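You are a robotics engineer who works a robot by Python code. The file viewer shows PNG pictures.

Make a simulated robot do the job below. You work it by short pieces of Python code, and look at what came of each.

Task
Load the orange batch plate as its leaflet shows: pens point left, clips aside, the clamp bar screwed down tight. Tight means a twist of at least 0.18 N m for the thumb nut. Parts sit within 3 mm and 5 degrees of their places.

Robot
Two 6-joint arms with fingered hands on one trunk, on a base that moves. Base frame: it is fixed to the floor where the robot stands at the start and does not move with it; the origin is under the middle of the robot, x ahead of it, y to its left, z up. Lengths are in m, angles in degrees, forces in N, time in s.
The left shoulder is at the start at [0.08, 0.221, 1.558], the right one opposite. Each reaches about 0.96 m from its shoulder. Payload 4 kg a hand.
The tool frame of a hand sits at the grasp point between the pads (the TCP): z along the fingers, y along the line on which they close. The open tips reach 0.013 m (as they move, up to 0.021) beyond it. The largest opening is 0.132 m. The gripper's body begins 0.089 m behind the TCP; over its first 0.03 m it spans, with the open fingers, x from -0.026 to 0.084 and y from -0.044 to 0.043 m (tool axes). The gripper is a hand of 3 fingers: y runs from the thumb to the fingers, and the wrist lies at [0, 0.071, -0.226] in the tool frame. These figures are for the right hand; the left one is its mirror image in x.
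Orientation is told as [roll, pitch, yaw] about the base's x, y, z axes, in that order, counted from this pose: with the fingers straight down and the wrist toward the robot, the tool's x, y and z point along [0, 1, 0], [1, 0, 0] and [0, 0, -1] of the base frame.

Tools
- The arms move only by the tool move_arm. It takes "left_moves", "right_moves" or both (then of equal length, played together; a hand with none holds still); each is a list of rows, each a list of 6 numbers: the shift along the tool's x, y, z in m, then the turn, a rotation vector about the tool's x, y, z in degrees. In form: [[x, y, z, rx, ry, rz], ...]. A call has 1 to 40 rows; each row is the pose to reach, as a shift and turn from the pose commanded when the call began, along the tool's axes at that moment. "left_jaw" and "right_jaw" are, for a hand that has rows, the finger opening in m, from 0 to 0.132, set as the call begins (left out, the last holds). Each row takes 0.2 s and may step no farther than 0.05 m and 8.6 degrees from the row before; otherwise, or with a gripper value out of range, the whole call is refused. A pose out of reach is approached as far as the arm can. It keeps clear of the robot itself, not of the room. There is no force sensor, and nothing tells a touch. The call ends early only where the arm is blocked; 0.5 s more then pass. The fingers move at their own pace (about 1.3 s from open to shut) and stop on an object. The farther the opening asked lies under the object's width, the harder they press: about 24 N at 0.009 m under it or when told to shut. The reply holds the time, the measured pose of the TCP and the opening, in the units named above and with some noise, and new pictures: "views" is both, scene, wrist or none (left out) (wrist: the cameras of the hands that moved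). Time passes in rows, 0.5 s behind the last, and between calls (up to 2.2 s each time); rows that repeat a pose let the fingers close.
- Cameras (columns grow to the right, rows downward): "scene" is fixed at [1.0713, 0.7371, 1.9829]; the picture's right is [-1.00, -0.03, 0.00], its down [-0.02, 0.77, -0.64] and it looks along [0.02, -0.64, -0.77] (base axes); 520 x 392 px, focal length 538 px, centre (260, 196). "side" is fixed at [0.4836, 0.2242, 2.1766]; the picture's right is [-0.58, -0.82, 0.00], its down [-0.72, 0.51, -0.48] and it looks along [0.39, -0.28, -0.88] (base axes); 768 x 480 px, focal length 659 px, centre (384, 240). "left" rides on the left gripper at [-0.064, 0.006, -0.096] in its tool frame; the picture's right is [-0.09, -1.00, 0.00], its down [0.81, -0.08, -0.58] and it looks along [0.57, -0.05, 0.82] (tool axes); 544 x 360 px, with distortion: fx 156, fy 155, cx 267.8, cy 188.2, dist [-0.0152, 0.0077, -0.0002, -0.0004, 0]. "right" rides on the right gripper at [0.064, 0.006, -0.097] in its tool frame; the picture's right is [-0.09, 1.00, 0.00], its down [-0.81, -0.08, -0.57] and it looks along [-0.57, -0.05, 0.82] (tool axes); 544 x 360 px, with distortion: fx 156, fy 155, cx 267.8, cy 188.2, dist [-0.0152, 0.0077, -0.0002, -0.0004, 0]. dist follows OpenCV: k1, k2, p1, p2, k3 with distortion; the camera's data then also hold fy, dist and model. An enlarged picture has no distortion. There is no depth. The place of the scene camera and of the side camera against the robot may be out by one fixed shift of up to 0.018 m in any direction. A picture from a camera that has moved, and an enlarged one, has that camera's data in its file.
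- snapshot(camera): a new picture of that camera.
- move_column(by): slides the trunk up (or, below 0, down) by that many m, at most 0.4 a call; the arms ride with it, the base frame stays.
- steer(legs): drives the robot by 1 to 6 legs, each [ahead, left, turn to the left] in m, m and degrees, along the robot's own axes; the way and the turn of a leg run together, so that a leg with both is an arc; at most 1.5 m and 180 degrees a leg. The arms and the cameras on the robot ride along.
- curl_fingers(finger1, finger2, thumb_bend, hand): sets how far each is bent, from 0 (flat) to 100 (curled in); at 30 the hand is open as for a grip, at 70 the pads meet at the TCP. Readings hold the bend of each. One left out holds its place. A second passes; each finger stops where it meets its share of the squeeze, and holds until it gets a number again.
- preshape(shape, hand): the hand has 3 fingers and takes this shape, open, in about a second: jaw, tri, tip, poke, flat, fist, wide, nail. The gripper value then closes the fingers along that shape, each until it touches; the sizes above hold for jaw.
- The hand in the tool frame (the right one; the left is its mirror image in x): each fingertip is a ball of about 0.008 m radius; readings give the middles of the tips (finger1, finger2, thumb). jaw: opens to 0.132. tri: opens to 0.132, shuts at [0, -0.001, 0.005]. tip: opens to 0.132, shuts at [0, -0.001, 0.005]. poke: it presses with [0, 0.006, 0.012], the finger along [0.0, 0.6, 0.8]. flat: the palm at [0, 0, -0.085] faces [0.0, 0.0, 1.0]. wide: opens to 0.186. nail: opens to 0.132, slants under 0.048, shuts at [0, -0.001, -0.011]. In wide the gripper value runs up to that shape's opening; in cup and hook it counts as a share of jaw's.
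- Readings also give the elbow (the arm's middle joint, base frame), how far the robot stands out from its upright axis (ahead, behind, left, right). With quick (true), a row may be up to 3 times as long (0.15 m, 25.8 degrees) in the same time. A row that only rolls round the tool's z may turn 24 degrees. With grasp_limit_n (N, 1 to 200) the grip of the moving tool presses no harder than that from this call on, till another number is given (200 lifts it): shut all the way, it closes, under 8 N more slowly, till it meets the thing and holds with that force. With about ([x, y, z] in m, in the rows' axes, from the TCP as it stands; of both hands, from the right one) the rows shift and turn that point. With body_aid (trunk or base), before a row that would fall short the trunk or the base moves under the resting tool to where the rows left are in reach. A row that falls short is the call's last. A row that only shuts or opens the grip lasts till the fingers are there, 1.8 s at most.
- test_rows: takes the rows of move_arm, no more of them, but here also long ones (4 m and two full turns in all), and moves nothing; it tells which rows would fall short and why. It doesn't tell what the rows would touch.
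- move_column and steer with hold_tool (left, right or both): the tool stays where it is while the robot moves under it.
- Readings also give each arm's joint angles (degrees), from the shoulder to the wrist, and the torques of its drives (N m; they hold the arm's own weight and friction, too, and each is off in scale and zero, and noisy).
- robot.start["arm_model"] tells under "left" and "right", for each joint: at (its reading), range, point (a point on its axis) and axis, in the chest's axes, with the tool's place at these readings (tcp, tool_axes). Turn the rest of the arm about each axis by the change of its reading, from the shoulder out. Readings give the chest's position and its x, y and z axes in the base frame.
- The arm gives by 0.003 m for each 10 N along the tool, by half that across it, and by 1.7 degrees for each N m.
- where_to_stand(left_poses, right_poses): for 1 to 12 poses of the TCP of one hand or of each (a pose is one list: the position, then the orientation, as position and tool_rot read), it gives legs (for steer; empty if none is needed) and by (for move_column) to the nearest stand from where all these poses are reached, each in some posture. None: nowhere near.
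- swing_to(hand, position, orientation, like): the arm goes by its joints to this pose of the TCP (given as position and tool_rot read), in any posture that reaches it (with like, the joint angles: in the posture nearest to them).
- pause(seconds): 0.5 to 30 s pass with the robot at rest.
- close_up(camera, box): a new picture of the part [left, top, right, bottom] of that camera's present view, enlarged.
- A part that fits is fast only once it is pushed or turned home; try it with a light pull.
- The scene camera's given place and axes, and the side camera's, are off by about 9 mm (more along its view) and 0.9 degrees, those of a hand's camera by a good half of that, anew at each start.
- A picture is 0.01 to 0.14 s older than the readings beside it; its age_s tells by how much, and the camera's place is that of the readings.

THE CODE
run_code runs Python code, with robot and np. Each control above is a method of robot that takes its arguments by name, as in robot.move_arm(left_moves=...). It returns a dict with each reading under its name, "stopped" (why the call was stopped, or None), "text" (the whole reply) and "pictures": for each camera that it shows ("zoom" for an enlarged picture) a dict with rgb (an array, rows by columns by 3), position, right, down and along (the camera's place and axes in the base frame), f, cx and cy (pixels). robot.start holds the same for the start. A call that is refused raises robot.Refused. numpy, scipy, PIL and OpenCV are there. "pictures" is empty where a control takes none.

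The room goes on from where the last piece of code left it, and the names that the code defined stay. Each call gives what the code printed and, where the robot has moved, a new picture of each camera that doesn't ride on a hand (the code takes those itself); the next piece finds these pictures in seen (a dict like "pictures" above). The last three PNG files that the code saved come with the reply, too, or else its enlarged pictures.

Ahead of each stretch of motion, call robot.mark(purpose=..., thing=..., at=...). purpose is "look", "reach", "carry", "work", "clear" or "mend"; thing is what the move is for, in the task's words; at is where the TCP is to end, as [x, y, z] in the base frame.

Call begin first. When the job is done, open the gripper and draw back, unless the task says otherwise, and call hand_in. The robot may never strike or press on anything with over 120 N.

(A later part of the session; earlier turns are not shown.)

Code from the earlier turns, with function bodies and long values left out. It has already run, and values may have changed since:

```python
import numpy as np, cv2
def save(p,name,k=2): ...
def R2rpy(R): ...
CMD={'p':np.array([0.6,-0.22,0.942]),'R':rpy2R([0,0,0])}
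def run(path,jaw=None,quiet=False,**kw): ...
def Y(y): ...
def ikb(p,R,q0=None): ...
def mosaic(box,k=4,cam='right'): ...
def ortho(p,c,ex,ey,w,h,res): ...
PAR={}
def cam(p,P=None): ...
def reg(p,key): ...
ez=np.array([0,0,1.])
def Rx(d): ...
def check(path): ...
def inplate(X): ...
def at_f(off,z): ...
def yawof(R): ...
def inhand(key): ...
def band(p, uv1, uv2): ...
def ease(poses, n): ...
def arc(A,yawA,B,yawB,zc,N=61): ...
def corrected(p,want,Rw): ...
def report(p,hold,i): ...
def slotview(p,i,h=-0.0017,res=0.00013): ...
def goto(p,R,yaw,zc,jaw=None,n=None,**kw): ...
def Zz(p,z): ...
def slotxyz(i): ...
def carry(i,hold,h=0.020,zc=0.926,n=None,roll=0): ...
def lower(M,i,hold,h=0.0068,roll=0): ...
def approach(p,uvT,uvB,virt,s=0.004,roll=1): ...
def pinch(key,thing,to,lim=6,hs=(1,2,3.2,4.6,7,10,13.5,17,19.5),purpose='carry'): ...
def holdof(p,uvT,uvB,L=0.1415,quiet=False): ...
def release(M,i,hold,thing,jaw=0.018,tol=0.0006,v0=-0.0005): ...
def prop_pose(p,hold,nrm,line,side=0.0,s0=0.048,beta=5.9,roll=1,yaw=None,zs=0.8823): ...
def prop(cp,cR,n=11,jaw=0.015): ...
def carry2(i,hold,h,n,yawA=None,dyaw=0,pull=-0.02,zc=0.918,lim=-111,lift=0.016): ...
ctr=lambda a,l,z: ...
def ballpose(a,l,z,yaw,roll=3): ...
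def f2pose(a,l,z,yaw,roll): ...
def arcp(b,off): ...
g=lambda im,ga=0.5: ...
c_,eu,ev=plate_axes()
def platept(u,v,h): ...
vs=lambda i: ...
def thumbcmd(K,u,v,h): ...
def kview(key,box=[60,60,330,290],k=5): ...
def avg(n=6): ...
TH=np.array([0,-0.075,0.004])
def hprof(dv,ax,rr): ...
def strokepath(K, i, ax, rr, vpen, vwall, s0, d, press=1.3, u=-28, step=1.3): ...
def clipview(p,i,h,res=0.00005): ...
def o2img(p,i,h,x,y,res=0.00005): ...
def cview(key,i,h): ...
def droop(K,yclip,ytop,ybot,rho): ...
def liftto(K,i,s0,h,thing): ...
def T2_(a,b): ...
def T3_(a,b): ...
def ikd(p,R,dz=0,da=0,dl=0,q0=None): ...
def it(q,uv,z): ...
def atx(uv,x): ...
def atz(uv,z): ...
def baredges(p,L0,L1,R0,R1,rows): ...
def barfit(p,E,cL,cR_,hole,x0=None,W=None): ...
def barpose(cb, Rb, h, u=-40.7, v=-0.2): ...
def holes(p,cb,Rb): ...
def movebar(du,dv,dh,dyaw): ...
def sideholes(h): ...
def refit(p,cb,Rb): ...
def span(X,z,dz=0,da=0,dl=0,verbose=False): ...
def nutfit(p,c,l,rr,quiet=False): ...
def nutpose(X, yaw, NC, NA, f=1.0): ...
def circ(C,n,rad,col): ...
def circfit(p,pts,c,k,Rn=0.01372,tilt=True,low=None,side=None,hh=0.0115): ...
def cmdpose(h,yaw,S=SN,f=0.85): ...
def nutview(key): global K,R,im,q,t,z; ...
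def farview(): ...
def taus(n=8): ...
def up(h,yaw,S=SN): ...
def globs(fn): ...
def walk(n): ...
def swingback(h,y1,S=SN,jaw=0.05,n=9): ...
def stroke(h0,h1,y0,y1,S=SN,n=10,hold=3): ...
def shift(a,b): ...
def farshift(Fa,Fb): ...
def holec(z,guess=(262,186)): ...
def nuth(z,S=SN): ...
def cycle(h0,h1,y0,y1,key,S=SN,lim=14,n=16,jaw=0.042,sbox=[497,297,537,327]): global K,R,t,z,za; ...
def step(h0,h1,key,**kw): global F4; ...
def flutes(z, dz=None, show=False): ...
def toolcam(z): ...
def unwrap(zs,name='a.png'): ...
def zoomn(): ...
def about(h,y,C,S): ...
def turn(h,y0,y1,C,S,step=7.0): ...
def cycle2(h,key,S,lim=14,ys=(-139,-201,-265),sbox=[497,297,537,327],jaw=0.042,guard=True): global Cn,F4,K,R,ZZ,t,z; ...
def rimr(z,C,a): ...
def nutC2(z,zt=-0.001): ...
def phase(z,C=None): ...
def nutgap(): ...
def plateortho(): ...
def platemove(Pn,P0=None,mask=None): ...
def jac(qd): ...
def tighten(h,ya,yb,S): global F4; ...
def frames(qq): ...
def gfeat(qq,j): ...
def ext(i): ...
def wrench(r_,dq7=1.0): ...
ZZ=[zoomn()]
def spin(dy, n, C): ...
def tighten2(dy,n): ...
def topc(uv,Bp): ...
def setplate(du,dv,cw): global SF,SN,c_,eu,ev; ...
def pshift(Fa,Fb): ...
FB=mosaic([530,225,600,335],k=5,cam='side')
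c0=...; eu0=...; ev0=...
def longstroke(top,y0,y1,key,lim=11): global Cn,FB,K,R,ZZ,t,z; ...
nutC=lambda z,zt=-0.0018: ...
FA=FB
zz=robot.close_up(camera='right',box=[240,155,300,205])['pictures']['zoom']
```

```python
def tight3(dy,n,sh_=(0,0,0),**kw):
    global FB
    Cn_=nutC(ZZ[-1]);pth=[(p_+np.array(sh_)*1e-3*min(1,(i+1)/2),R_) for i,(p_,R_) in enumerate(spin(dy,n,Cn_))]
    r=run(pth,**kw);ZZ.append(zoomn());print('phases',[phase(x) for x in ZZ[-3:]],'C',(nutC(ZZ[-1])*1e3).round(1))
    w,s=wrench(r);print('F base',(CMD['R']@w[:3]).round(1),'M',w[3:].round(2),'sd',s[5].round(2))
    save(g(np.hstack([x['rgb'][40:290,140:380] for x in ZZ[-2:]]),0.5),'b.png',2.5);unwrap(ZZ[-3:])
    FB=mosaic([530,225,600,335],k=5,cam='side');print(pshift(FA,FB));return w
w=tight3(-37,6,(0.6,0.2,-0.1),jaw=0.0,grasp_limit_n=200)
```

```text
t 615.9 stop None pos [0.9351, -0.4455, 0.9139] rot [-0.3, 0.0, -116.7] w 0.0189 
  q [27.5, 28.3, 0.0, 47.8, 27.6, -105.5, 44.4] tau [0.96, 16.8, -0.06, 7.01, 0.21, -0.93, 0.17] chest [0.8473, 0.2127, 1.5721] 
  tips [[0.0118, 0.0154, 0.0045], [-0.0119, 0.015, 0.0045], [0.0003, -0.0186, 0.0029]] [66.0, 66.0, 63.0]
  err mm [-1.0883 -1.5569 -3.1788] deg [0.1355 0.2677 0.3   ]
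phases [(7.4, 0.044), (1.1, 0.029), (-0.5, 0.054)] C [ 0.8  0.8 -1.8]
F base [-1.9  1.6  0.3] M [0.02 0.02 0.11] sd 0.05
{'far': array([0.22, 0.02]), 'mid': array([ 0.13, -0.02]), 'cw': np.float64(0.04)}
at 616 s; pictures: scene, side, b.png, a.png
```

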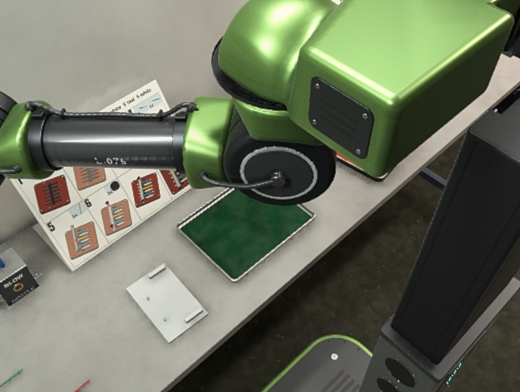

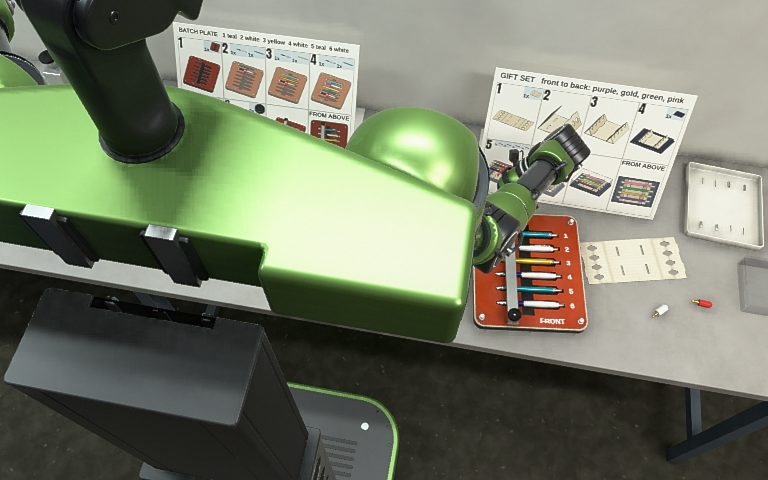

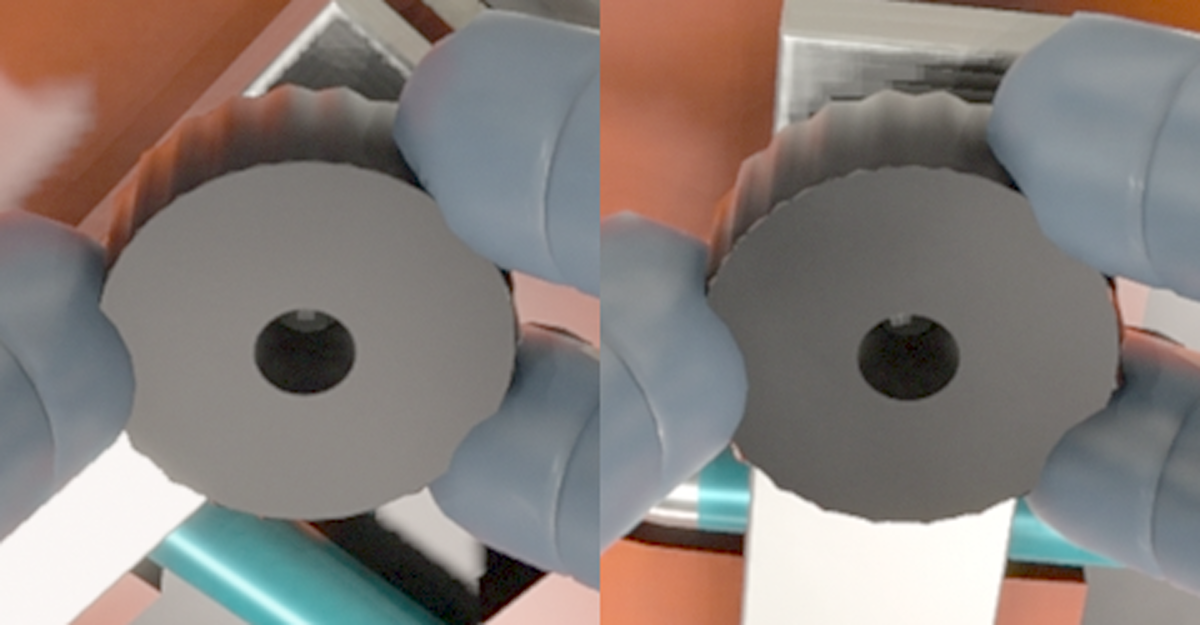

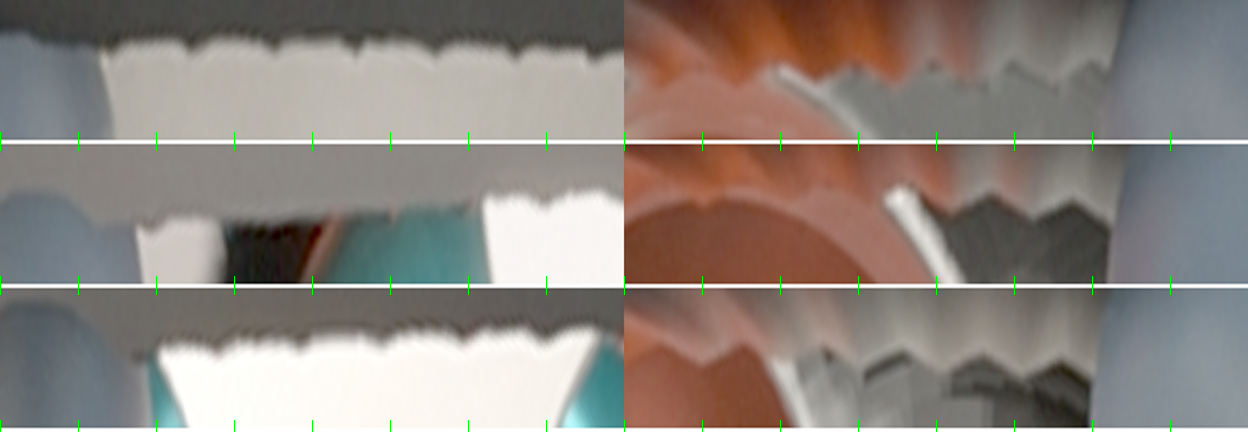

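```python
w=tight3(-33,5,(0.2,-0.2,-0.1))
```

```text
t 617.4 stop None pos [0.9355, -0.4457, 0.9137] rot [-0.3, -0.1, -149.8] w 0.019 
  q [29.8, 20.9, 0.0, 59.5, 38.5, -92.3, 72.2] tau [0.82, 13.17, 0.09, 6.94, 0.31, -0.98, 0.28] chest [0.8471, 0.2129, 1.5721] 
  tips [[0.0118, 0.0154, 0.0045], [-0.0119, 0.015, 0.0045], [0.0003, -0.0186, 0.0029]] [66.0, 66.0, 63.0]
  err mm [-1.5457 -1.5736 -3.2788] deg [0.2094 0.237  0.1997]
phases [(1.1, 0.029), (-0.5, 0.054), (-0.7, 0.028)] C [ 0.8  0.9 -1.8]
F base [-2.4  3.   0.1] M [0.02 0.01 0.08] sd 0.05
{'far': array([ 0.02, -0.11]), 'mid': array([ 0.06, -0.09]), 'cw': np.float64(-0.02)}
at 617 s; pictures: scene, side, b.png, a.png
```

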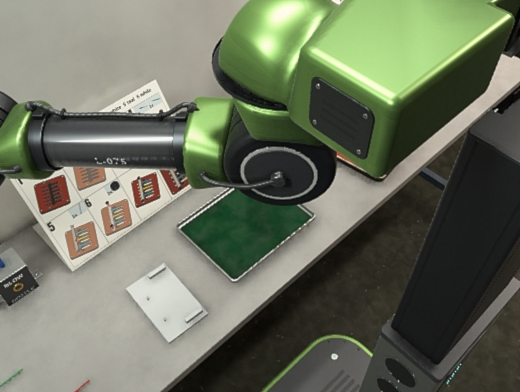

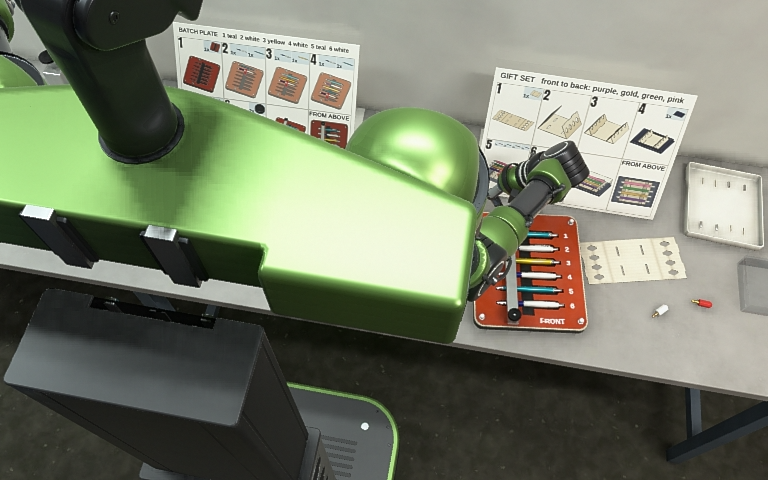

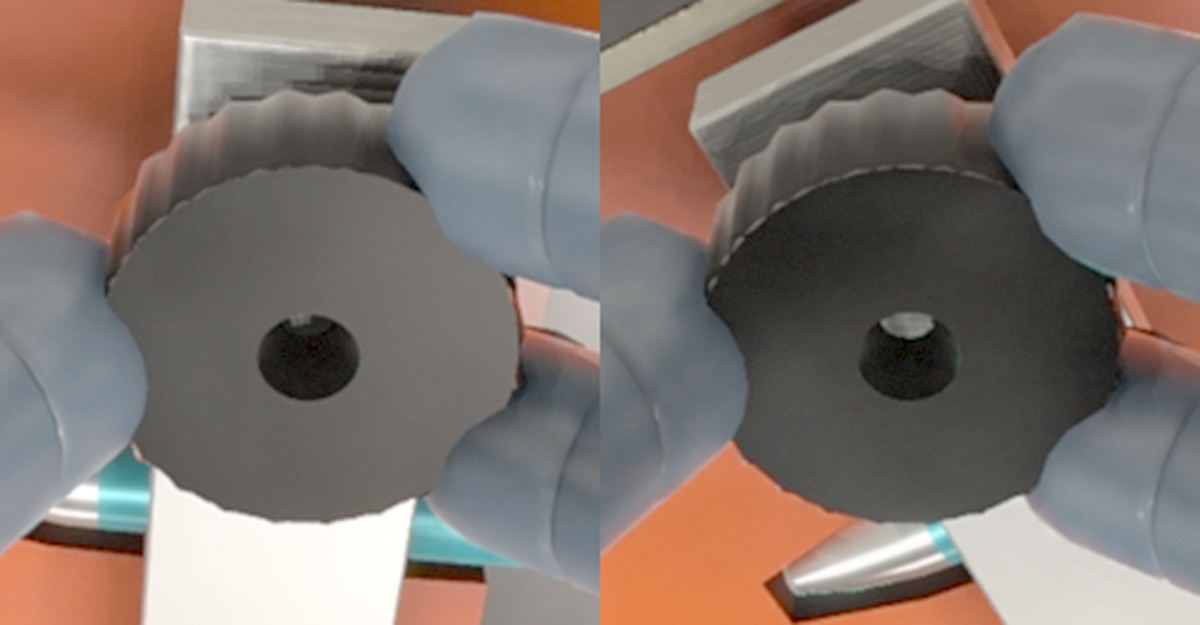

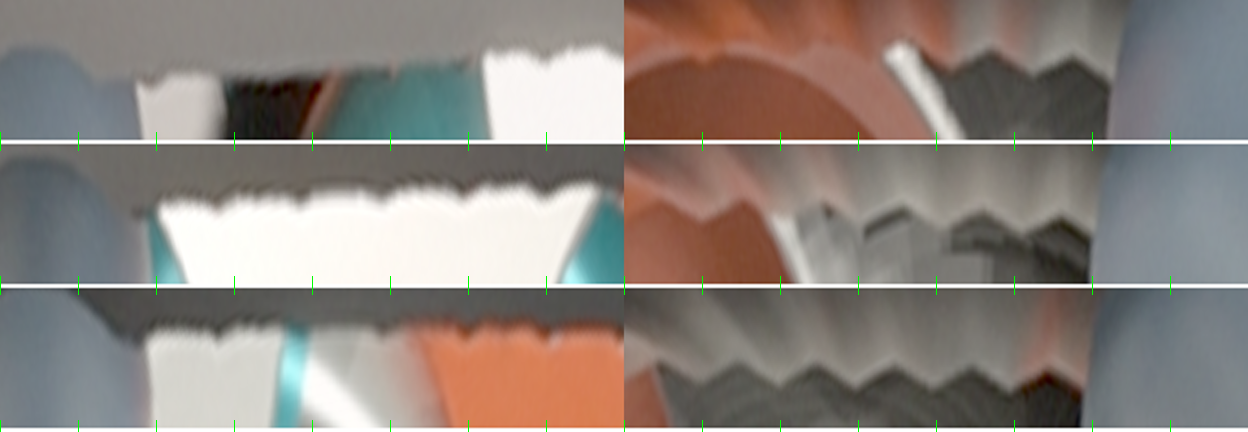

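```python
w=tight3(-33,5,(0.3,-0.4,-0.1))
```

```text
t 618.9 stop None pos [0.9364, -0.4457, 0.9138] rot [-0.1, 0.0, 177.3] w 0.0192 
  q [29.7, 13.6, 0.0, 69.9, 39.9, -73.6, 99.6] tau [-1.01, 12.18, -0.01, 7.69, 0.96, -0.35, 0.23] chest [0.8464, 0.2134, 1.5725] 
  tips [[0.0118, 0.0154, 0.0045], [-0.0119, 0.015, 0.0045], [0.0003, -0.0186, 0.0029]] [66.0, 66.0, 63.0]
  err mm [-1.4902 -0.7941 -3.0788] deg [ 0.0999 -0.005   0.3   ]
phases [(-0.5, 0.054), (-0.7, 0.028), (-3.9, 0.044)] C [ 0.6  1.  -1.8]
F base [ 1.   2.1 -0.2] M [-0.    0.01  0.2 ] sd 0.05
{'far': array([ 0.18, -0.04]), 'mid': array([ 0.14, -0.05]), 'cw': np.float64(0.02)}
at 619 s; pictures: scene, side, b.png, a.png
```

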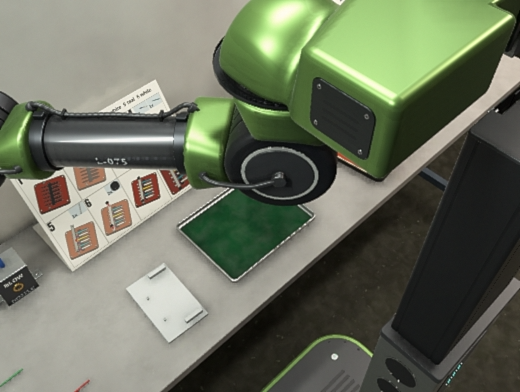

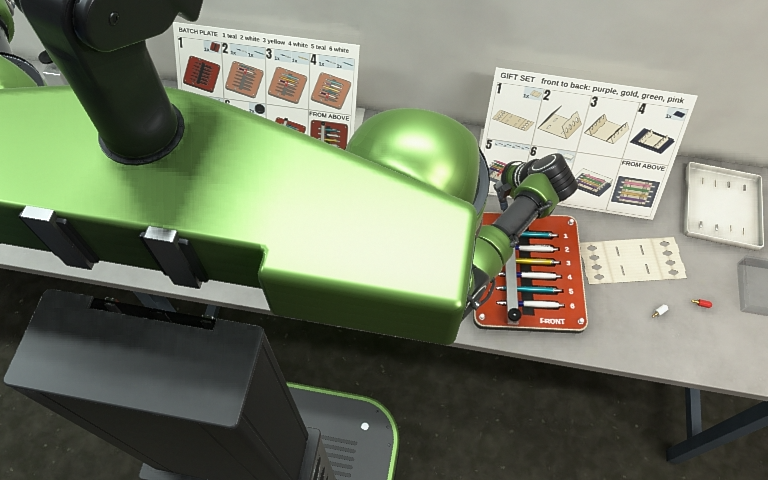

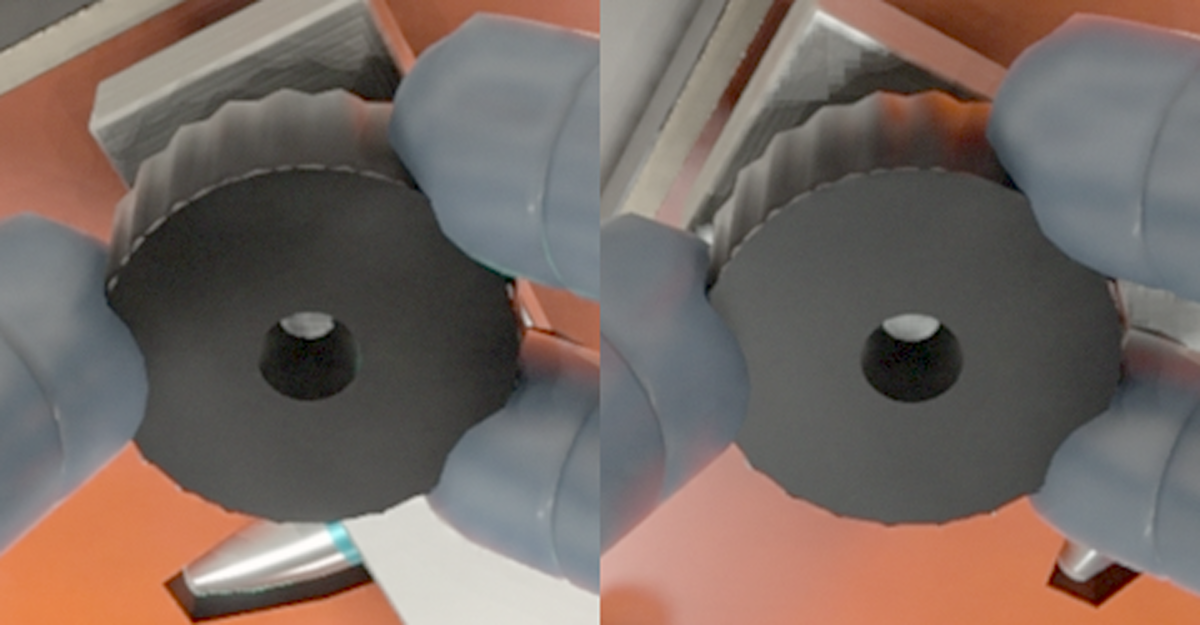

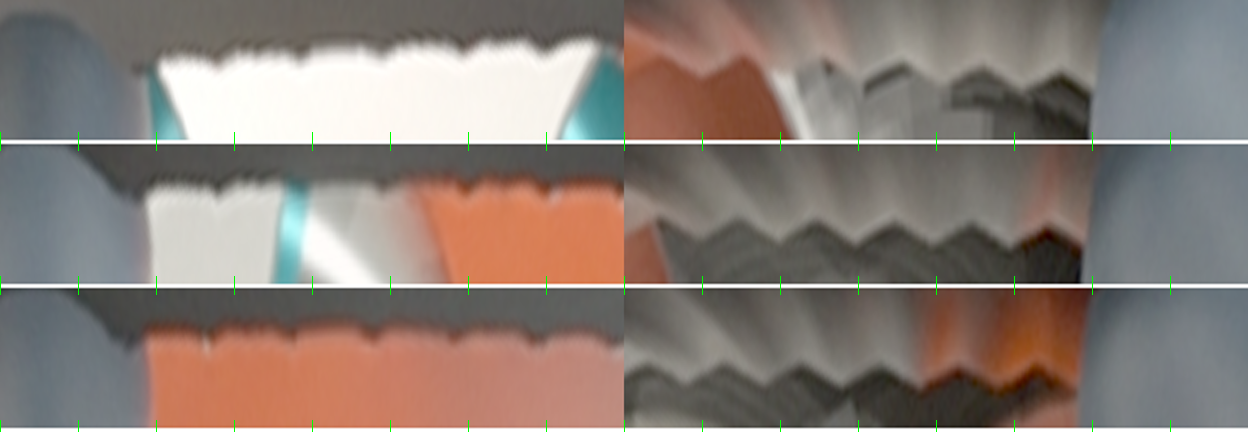

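```python
w=tight3(-19,4,(-0.1,-0.2,-0.05))
```

```text
t 620.2 stop None pos [0.936, -0.4471, 0.9139] rot [0.2, 0.0, 158.2] w 0.0188 
  q [28.1, 10.1, 0.0, 74.6, 34.7, -61.9, 117.9] tau [-2.39, 11.58, -0.14, 7.97, 1.28, -0.02, 0.36] chest [0.8464, 0.2136, 1.5724] 
  tips [[0.0118, 0.0154, 0.0045], [-0.012, 0.0156, 0.0047], [0.0001, -0.0169, 0.0033]] [66.0, 66.0, 64.0]
  err mm [-1.9116 -1.634  -2.9288] deg [-0.1856  0.0746  0.2   ]
phases [(-0.7, 0.028), (-3.9, 0.044), (7.1, 0.054)] C [ 0.1  1.3 -1.8]
F base [ 3.5  1.6 -1.2] M [-0.02  0.02  0.29] sd 0.05
{'far': array([0.2 , 0.01]), 'mid': array([ 0.12, -0.02]), 'cw': np.float64(0.04)}
at 620 s; pictures: scene, side, b.png, a.png
```

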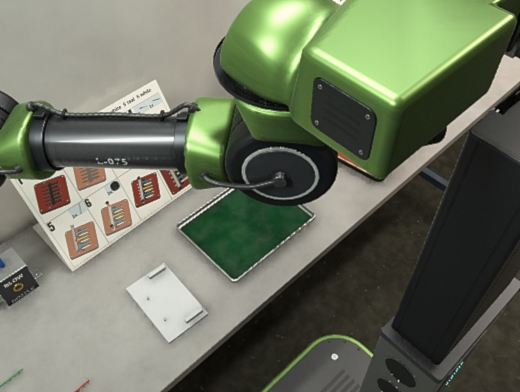

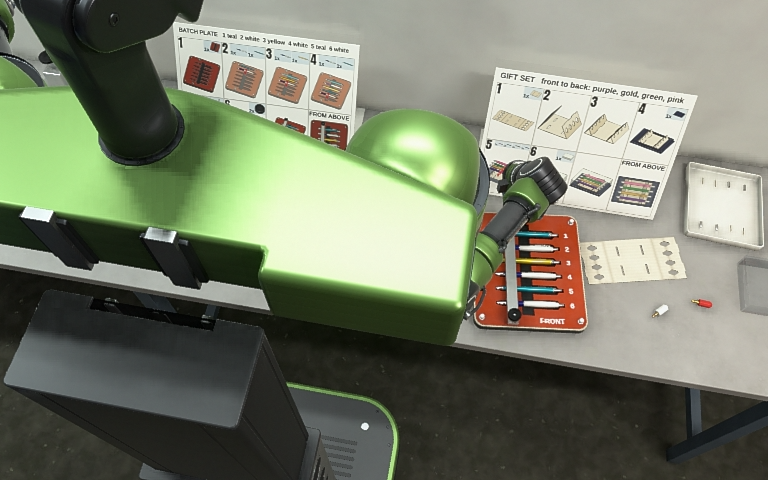

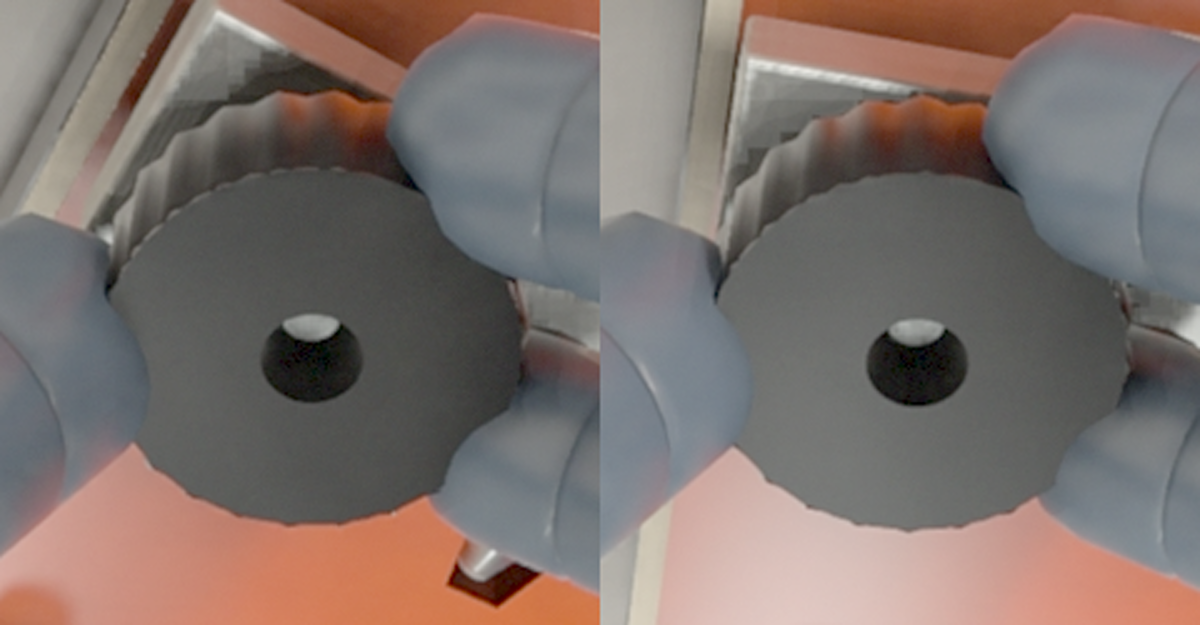

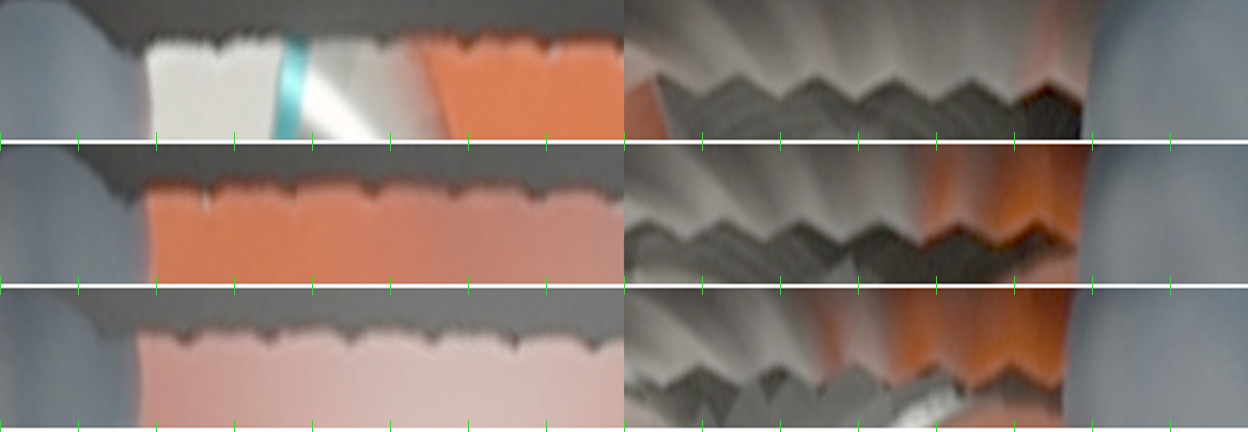

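```python
w=tight3(-18,4,(-0.6,-0.1,0))
```

```text
t 621.6 stop None pos [0.9349, -0.4486, 0.9142] rot [-0.3, 0.1, 140.5] w 0.0184 
  q [26.4, 7.9, 0.0, 77.4, 25.8, -52.8, 138.2] tau [-1.57, 10.76, -0.18, 7.93, 1.08, -0.03, 0.49] chest [0.8466, 0.2134, 1.5724] 
  tips [[0.0125, 0.0138, 0.0049], [-0.012, 0.0156, 0.0047], [-0.0001, -0.0177, 0.0027]] [67.0, 65.0, 64.0]
  err mm [-2.2373 -2.668  -2.6288] deg [ 0.1667 -0.2687  0.5003]
phases [(-3.9, 0.044), (7.1, 0.054), (2.1, 0.033)] C [-0.4  1.1 -1.8]
F base [ 2.6  2.3 -0.7] M [0.   0.01 0.39] sd 0.05
{'far': array([0.21, 0.02]), 'mid': array([ 0.11, -0.01]), 'cw': np.float64(0.05)}
at 622 s; pictures: scene, side, b.png, a.png
```

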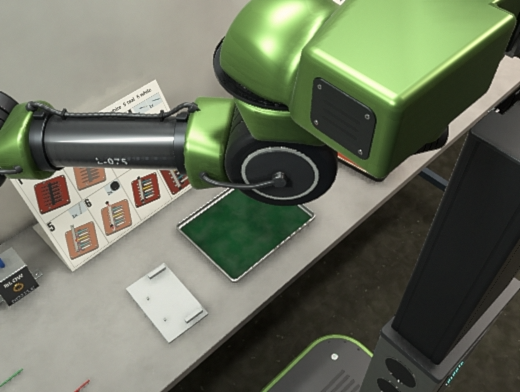

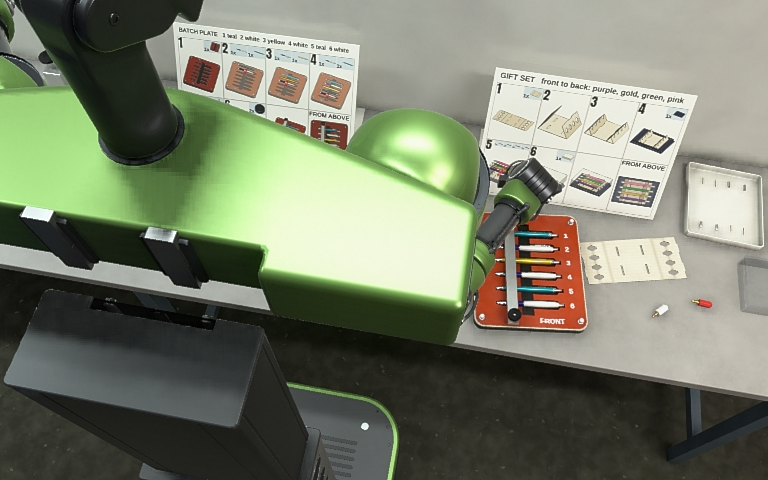

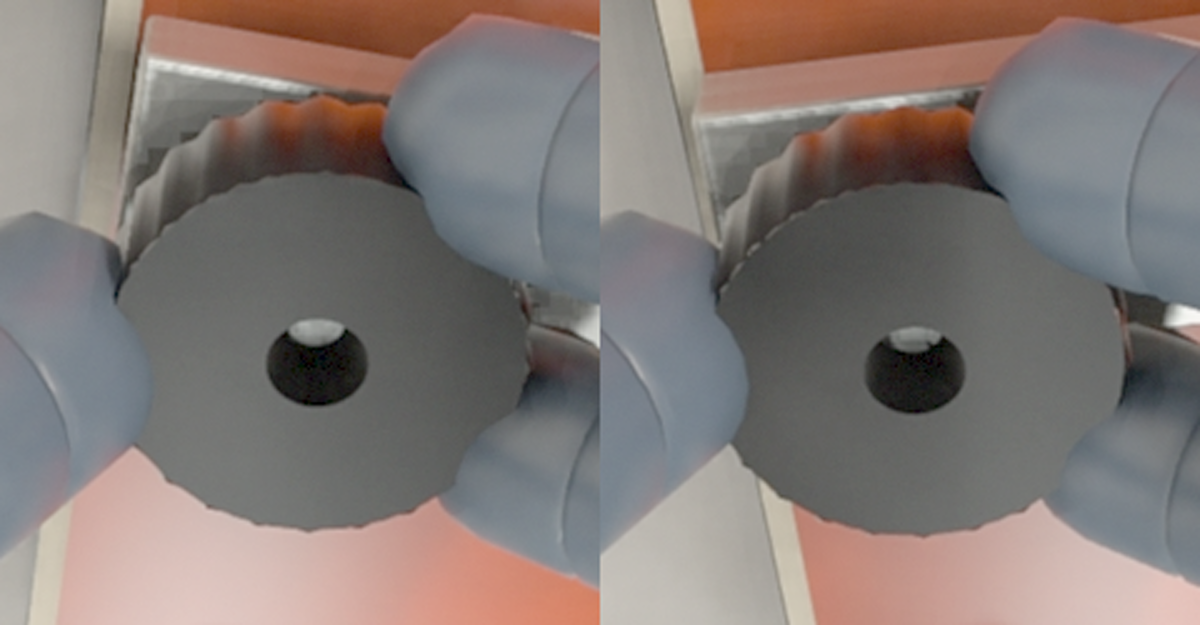

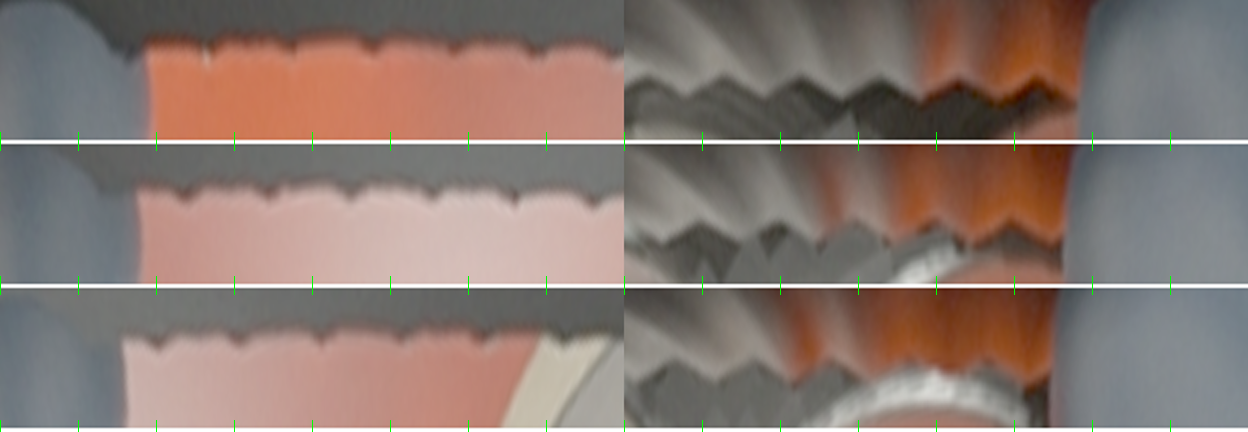

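```python
import linecache
cells=[(k,''.join(v[2])) for k,v in linecache.cache.items() if len(v)>2 and not k.endswith('.py')]
D_=dict(cells)
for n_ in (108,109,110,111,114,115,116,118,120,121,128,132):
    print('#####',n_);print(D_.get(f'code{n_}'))
for k in ('K6f','K6g','K3','K3b','K2','K2b','K2c','K2e','K1','K1b','K4','K4b'):
    v=globals()[k];t_,R_=cam(v)['T'];X=t_+R_@TH;d=X-c0
    print(k,v['r']['time_s'],R2rpy(v['cmd'][1]).round(1),'thumb',(np.array([d@eu0,d@ev0,d[2]])*1e3).round(1),v['r']['right_fingertips'][2],v['r']['right_grip_width'],wrench(v['r'],0)[0][:3].round(1))
```

```text
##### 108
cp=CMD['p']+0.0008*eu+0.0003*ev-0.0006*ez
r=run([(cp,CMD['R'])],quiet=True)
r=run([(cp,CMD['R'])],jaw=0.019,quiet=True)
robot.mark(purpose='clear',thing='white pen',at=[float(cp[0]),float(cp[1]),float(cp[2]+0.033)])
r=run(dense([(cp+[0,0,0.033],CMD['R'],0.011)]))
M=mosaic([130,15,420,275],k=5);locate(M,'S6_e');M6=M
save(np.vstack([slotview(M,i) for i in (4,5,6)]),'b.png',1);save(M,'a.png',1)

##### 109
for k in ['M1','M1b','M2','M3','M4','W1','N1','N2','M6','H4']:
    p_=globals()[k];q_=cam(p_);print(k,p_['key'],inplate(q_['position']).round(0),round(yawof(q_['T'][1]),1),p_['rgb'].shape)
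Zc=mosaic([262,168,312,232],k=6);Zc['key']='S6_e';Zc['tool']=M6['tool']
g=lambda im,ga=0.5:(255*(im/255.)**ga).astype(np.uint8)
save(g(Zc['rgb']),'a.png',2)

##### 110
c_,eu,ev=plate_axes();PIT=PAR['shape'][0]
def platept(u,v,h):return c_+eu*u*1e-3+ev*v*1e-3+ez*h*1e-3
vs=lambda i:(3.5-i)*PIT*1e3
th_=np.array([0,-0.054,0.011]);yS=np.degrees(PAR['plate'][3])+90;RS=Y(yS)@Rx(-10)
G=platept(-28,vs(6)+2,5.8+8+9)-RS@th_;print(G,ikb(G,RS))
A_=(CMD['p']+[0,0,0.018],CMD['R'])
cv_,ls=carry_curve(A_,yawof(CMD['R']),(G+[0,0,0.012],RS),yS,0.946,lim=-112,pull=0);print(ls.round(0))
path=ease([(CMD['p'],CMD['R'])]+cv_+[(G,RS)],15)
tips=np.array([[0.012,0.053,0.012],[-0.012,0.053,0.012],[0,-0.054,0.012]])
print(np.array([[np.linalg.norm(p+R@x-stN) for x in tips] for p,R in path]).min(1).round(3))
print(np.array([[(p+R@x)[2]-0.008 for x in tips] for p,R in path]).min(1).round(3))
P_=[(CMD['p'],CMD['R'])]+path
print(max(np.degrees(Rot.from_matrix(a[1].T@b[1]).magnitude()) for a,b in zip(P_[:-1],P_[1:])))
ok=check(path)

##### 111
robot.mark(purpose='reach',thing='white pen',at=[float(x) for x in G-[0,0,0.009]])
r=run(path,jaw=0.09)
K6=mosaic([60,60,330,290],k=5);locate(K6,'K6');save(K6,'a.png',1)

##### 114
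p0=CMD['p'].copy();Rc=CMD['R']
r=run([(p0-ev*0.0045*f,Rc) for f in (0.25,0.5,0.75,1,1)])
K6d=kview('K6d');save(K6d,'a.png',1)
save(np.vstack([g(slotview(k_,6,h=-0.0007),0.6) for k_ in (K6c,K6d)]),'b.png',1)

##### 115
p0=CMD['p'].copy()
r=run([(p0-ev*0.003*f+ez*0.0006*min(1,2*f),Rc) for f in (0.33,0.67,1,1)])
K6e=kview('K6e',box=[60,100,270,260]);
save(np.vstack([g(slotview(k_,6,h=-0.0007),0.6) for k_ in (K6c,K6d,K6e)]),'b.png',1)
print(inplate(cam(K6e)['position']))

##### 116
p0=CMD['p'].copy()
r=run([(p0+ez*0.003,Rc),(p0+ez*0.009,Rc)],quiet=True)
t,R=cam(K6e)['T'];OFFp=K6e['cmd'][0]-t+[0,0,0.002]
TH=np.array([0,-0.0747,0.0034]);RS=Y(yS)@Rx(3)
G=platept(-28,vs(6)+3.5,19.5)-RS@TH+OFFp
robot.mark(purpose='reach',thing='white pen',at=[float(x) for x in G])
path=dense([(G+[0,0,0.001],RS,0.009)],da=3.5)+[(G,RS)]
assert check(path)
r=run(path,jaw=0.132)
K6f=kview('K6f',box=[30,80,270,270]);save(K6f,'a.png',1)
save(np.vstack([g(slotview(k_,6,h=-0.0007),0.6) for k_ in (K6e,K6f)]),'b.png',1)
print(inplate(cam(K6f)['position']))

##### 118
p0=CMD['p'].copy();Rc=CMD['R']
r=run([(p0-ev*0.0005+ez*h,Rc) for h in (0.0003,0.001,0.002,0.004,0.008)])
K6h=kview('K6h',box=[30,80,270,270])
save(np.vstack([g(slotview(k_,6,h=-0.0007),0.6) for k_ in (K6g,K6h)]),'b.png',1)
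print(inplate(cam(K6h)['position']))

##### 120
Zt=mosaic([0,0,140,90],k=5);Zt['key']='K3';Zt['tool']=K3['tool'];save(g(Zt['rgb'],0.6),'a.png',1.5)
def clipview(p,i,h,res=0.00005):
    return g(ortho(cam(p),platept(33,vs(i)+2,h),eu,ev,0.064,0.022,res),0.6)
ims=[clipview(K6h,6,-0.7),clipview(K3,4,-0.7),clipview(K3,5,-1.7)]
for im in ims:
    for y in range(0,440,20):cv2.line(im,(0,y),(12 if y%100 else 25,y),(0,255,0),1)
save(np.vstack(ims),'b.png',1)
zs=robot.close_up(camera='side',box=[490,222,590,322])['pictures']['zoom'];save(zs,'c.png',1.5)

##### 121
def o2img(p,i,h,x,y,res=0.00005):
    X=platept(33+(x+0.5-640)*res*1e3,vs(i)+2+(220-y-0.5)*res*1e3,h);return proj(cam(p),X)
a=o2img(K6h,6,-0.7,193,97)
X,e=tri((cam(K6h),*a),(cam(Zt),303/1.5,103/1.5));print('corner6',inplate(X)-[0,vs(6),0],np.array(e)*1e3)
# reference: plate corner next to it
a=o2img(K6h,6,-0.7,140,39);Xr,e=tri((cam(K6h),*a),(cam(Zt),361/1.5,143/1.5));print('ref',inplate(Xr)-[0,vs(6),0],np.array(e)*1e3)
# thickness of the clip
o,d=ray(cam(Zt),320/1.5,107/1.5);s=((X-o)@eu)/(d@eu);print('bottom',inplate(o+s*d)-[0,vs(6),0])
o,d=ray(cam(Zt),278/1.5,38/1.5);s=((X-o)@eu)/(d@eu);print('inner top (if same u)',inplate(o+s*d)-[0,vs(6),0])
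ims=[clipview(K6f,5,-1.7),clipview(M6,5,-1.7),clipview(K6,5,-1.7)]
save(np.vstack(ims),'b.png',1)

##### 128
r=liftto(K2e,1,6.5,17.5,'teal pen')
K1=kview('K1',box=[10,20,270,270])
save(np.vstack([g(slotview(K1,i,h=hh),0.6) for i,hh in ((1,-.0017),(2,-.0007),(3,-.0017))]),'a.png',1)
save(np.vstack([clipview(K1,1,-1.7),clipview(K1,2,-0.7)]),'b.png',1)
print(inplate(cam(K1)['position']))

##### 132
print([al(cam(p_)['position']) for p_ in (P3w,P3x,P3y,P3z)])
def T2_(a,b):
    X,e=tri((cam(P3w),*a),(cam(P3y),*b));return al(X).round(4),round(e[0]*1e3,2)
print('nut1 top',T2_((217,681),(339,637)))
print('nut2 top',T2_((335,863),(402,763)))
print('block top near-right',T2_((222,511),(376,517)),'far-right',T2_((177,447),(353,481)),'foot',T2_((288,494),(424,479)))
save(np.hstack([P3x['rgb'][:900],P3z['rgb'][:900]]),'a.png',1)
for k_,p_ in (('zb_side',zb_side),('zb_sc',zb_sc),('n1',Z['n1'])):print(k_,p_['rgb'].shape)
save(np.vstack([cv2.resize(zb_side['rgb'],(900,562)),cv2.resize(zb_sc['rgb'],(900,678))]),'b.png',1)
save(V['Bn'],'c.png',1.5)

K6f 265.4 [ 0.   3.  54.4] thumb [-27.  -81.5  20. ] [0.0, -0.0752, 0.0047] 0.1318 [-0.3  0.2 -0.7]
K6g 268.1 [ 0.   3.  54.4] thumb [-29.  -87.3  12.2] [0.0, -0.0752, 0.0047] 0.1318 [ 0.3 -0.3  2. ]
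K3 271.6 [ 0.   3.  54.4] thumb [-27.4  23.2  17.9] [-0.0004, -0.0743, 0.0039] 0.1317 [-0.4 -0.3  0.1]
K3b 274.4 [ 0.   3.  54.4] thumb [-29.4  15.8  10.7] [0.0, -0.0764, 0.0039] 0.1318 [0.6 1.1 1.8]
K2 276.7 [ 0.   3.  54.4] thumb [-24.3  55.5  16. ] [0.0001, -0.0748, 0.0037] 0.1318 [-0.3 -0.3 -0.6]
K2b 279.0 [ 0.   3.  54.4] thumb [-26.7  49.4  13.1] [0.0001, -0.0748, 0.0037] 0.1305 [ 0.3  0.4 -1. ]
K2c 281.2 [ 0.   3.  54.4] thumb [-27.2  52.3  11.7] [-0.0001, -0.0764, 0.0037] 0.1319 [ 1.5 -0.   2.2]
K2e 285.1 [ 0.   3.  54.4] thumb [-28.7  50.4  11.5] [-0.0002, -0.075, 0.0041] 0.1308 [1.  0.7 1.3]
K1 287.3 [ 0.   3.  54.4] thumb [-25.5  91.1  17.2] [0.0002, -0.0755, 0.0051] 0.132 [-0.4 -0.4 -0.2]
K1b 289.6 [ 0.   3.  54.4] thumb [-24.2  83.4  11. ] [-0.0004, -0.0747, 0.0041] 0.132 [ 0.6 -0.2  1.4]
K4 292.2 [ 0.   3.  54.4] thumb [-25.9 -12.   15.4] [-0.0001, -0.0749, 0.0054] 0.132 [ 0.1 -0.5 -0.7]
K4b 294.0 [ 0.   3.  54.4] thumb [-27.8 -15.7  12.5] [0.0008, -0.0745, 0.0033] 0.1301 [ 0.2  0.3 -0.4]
at 622 s; pictures: none, as the robot has not moved
```

```python
setplate(0.11,-0.01,0.05);yS=np.degrees(PAR['plate'][3])+90;print(yS)
for yw in (yS,yS-180,yS-195,yS-210):
    print('yaw',round(yw))
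    for i in (1,3,4,5,6):
        RS=Y(yw)@Rx(3);o=[]
        for h in (11,25):
            q_,e=ikb(platept(-17,vs(i),h)-RS@TH,RS);o.append((q_.round(0).tolist(),round(e*1e3,1)))
        print('  ',i,o)
Sc=mosaic([495,225,570,315],k=6,cam='side');reg(Sc,'side');qn=cam(Sc);rows_=[]
for i in range(1,7):
    a_=g(ortho(qn,platept(0,vs(i),-1.2),eu,ev,0.16,0.026,0.000125),0.5).copy()
    for x in (0,1250):cv2.line(a_,(x,104),(x+30,104),(0,255,0),1)
    cv2.line(a_,(640-17*8,0),(640-17*8,15),(0,255,0),1);rows_.append(a_)
save(np.vstack(rows_),'a.png',0.95)
```

```text
52.662793737533114
yaw 53
   1 [([7.0, 5.0, 0.0, 77.0, -43.0, -74.0, -96.0], np.float64(0.0)), ([7.0, 5.0, 0.0, 80.0, -43.0, -76.0, -97.0], np.float64(0.0))]
   3 [([10.0, -5.0, 0.0, 88.0, -43.0, -73.0, -99.0], np.float64(0.0)), ([10.0, -6.0, 0.0, 91.0, -42.0, -74.0, -100.0], np.float64(0.0))]
   4 [([12.0, -10.0, 0.0, 93.0, -43.0, -71.0, -100.0], np.float64(0.0)), ([12.0, -10.0, 0.0, 96.0, -42.0, -73.0, -102.0], np.float64(0.0))]
   5 [([15.0, -15.0, 0.0, 97.0, -42.0, -69.0, -102.0], np.float64(0.0)), ([15.0, -15.0, 0.0, 100.0, -42.0, -71.0, -103.0], np.float64(0.0))]
   6 [([18.0, -19.0, 0.0, 101.0, -42.0, -66.0, -103.0], np.float64(0.0)), ([18.0, -20.0, 0.0, 103.0, -42.0, -68.0, -105.0], np.float64(0.0))]
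yaw -127
   1 [([39.0, 48.0, 0.0, 8.0, 27.0, -90.0, 34.0], np.float64(16.8)), ([39.0, 45.0, 0.0, 16.0, 28.0, -95.0, 37.0], np.float64(10.5))]
   3 [([45.0, 30.0, 0.0, 40.0, 25.0, -105.0, 36.0], np.float64(0.0)), ([45.0, 28.0, 0.0, 46.0, 26.0, -109.0, 38.0], np.float64(0.0))]
   4 [([48.0, 25.0, 0.0, 49.0, 24.0, -110.0, 35.0], np.float64(0.0)), ([48.0, 24.0, 0.0, 53.0, 25.0, -113.0, 37.0], np.float64(0.0))]
   5 [([51.0, 21.0, 0.0, 55.0, 22.0, -113.0, 33.0], np.float64(0.0)), ([51.0, 20.0, 0.0, 59.0, 23.0, -116.0, 34.0], np.float64(0.0))]
   6 [([54.0, 18.0, 0.0, 60.0, 21.0, -116.0, 30.0], np.float64(0.0)), ([54.0, 17.0, 0.0, 64.0, 21.0, -116.0, 31.0], np.float64(12.8))]
yaw -142
   1 [([42.0, 34.0, 0.0, 33.0, 34.0, -94.0, 49.0], np.float64(0.0)), ([42.0, 32.0, 0.0, 40.0, 34.0, -98.0, 52.0], np.float64(0.0))]
   3 [([48.0, 23.0, 0.0, 52.0, 32.0, -104.0, 49.0], np.float64(0.0)), ([48.0, 22.0, 0.0, 56.0, 32.0, -107.0, 50.0], np.float64(0.0))]
   4 [([51.0, 19.0, 0.0, 58.0, 31.0, -107.0, 47.0], np.float64(0.0)), ([51.0, 18.0, 0.0, 62.0, 31.0, -110.0, 49.0], np.float64(0.0))]
   5 [([55.0, 16.0, 0.0, 62.0, 29.0, -110.0, 45.0], np.float64(0.0)), ([55.0, 15.0, 0.0, 66.0, 30.0, -113.0, 46.0], np.float64(0.0))]
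   6 [([59.0, 13.0, 0.0, 66.0, 27.0, -113.0, 42.0], np.float64(0.0)), ([59.0, 13.0, 0.0, 70.0, 28.0, -115.0, 43.0], np.float64(0.0))]
yaw -157
   1 [([44.0, 24.0, 0.0, 50.0, 39.0, -93.0, 63.0], np.float64(0.0)), ([44.0, 23.0, 0.0, 54.0, 39.0, -95.0, 65.0], np.float64(0.0))]
   3 [([51.0, 16.0, 0.0, 62.0, 37.0, -100.0, 61.0], np.float64(0.0)), ([51.0, 15.0, 0.0, 66.0, 38.0, -102.0, 62.0], np.float64(0.0))]
   4 [([54.0, 13.0, 0.0, 66.0, 36.0, -103.0, 59.0], np.float64(0.0)), ([54.0, 12.0, 0.0, 70.0, 37.0, -105.0, 60.0], np.float64(0.0))]
   5 [([58.0, 11.0, 0.0, 70.0, 35.0, -106.0, 56.0], np.float64(0.0)), ([58.0, 10.0, 0.0, 73.0, 35.0, -108.0, 57.0], np.float64(0.0))]
   6 [([63.0, 8.0, 0.0, 73.0, 33.0, -109.0, 53.0], np.float64(0.0)), ([63.0, 8.0, 0.0, 76.0, 34.0, -111.0, 54.0], np.float64(0.0))]
at 622 s; pictures: a.png
```

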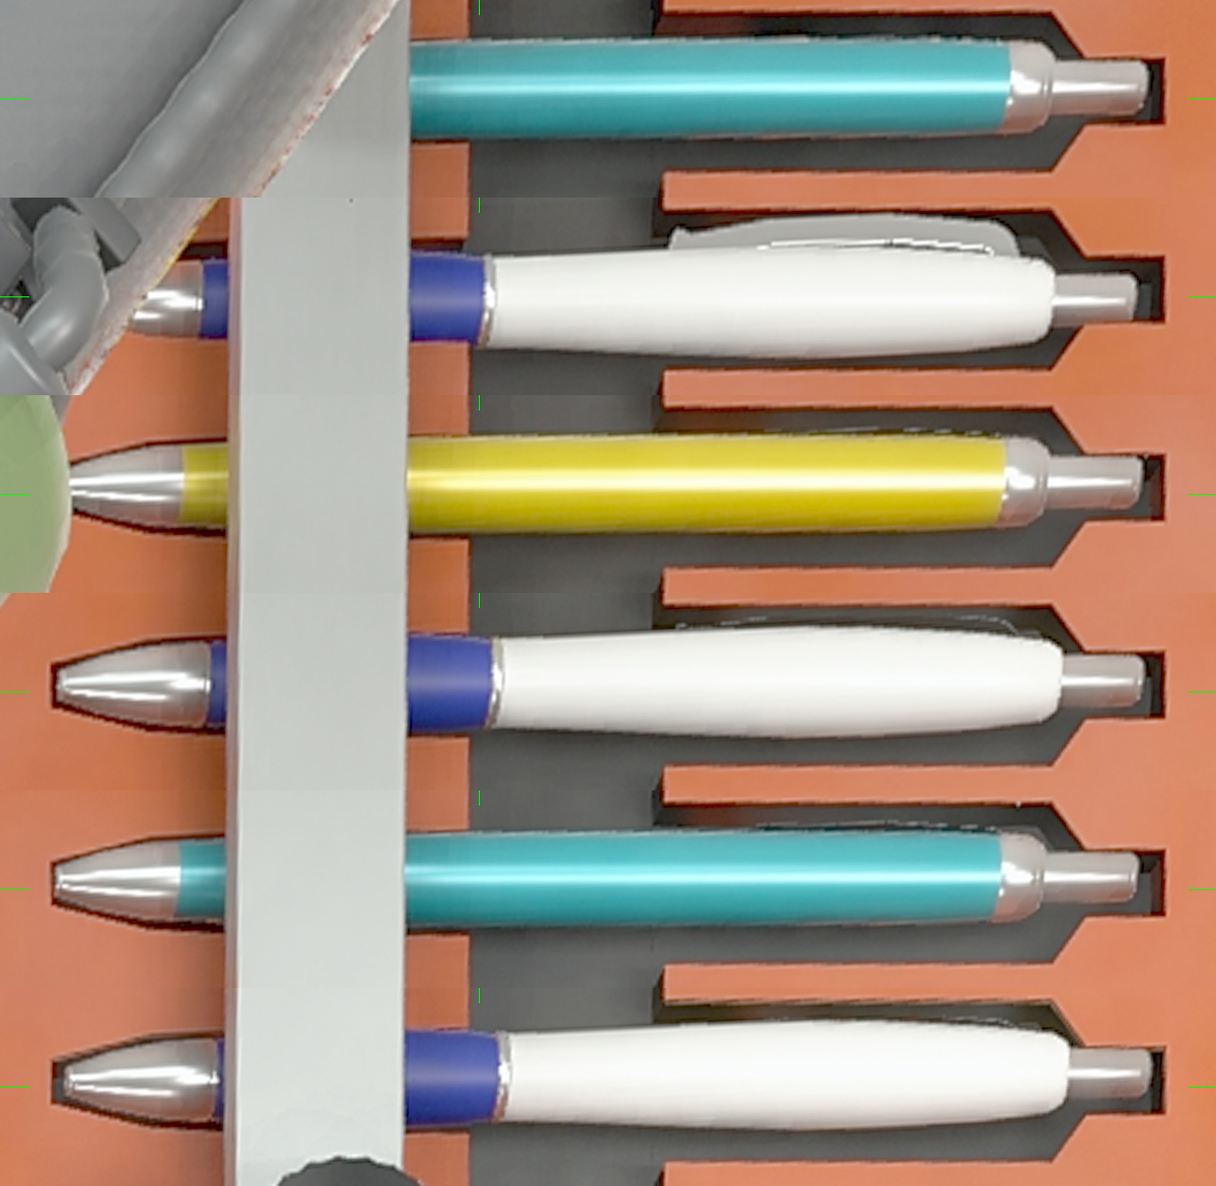

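```python
RS=Y(yS)@Rx(3);Gh=platept(-17,vs(1)+6.3,23)-RS@TH
pa,Ra=CMD['p'].copy(),CMD['R'].copy();y0=-220.0;top=pa+ez*0.018
path=[(pa,Ra),(pa+ez*0.001,Ra),(pa+ez*0.008,Ra)]
n=21;w=np.ones(n);w[0]=w[-1]=0.5;w[1]=w[-2]=0.85
for s in np.cumsum(w)/w.sum():
    f=np.clip((s-0.62)/0.38,0,1);f=f*f*(3-2*f);p_=top*(1-f)+np.r_[Gh[:2],top[2]+0.002]*f
    if s<0.06:p_=pa+ez*0.015
    path.append((p_,Y(y0+(yS-y0)*s)@Rx(3*f)))
path+=[(np.r_[Gh[:2],Gh[2]+d],RS) for d in (0.012,0.004,0,0)]
tipsJ=np.array([[0.012,0.074,0.005],[-0.012,0.074,0.005],TH]);print(np.array([min(inplate(p_+R_@x)[2] for x in tipsJ)-8 for p_,R_ in path]).round(0))
if check(path):
    robot.mark(purpose='mend',thing='teal pen',at=[float(x) for x in Gh])
    r=run(path,jaw=0.132,quick=True)
    KA=cview('m1',1,-1.7);save(g(KA['rgb'],0.7),'a.png',1)
```

```text
[20. 21. 28. 35. 38. 38. 38. 38. 38. 38. 38. 38. 38. 38. 38. 38. 38. 38. 37. 37. 37. 36. 36. 36. 18. 10.  6.  6.]
28 rows; min [   7.    5.    0.   42.  -43. -116. -100.    0.] max [ 29.  34.   0.  84.  40. -52. 141.   0.]
every row is in reach
t 628.9 stop None pos [0.9402, -0.3882, 0.9053] rot [-0.1, 2.9, 52.8] w 0.1311 
  q [7.7, 5.0, 0.0, 78.8, -42.7, -74.6, -97.3] tau [0.1, 11.88, -0.01, 7.74, -0.45, -0.02, -0.06] chest [0.8467, 0.2137, 1.5718] 
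  tips [[0.0118, 0.074, 0.0048], [-0.0116, 0.0743, 0.0044], [0.0001, -0.0748, 0.0034]] [30.0, 30.0, 30.0]
  err mm [-1.927  -1.5841 -1.6426] deg [ 0.0191 -0.14    0.1424]
m1 edges 44 rms px 0.41 corr [ 1.1   0.48  0.64  0.99  1.67 -0.86]
thumb [-15.7  91.5  21.6]
tan 0.448
at 629 s; pictures: scene, side, b.png, a.png
```

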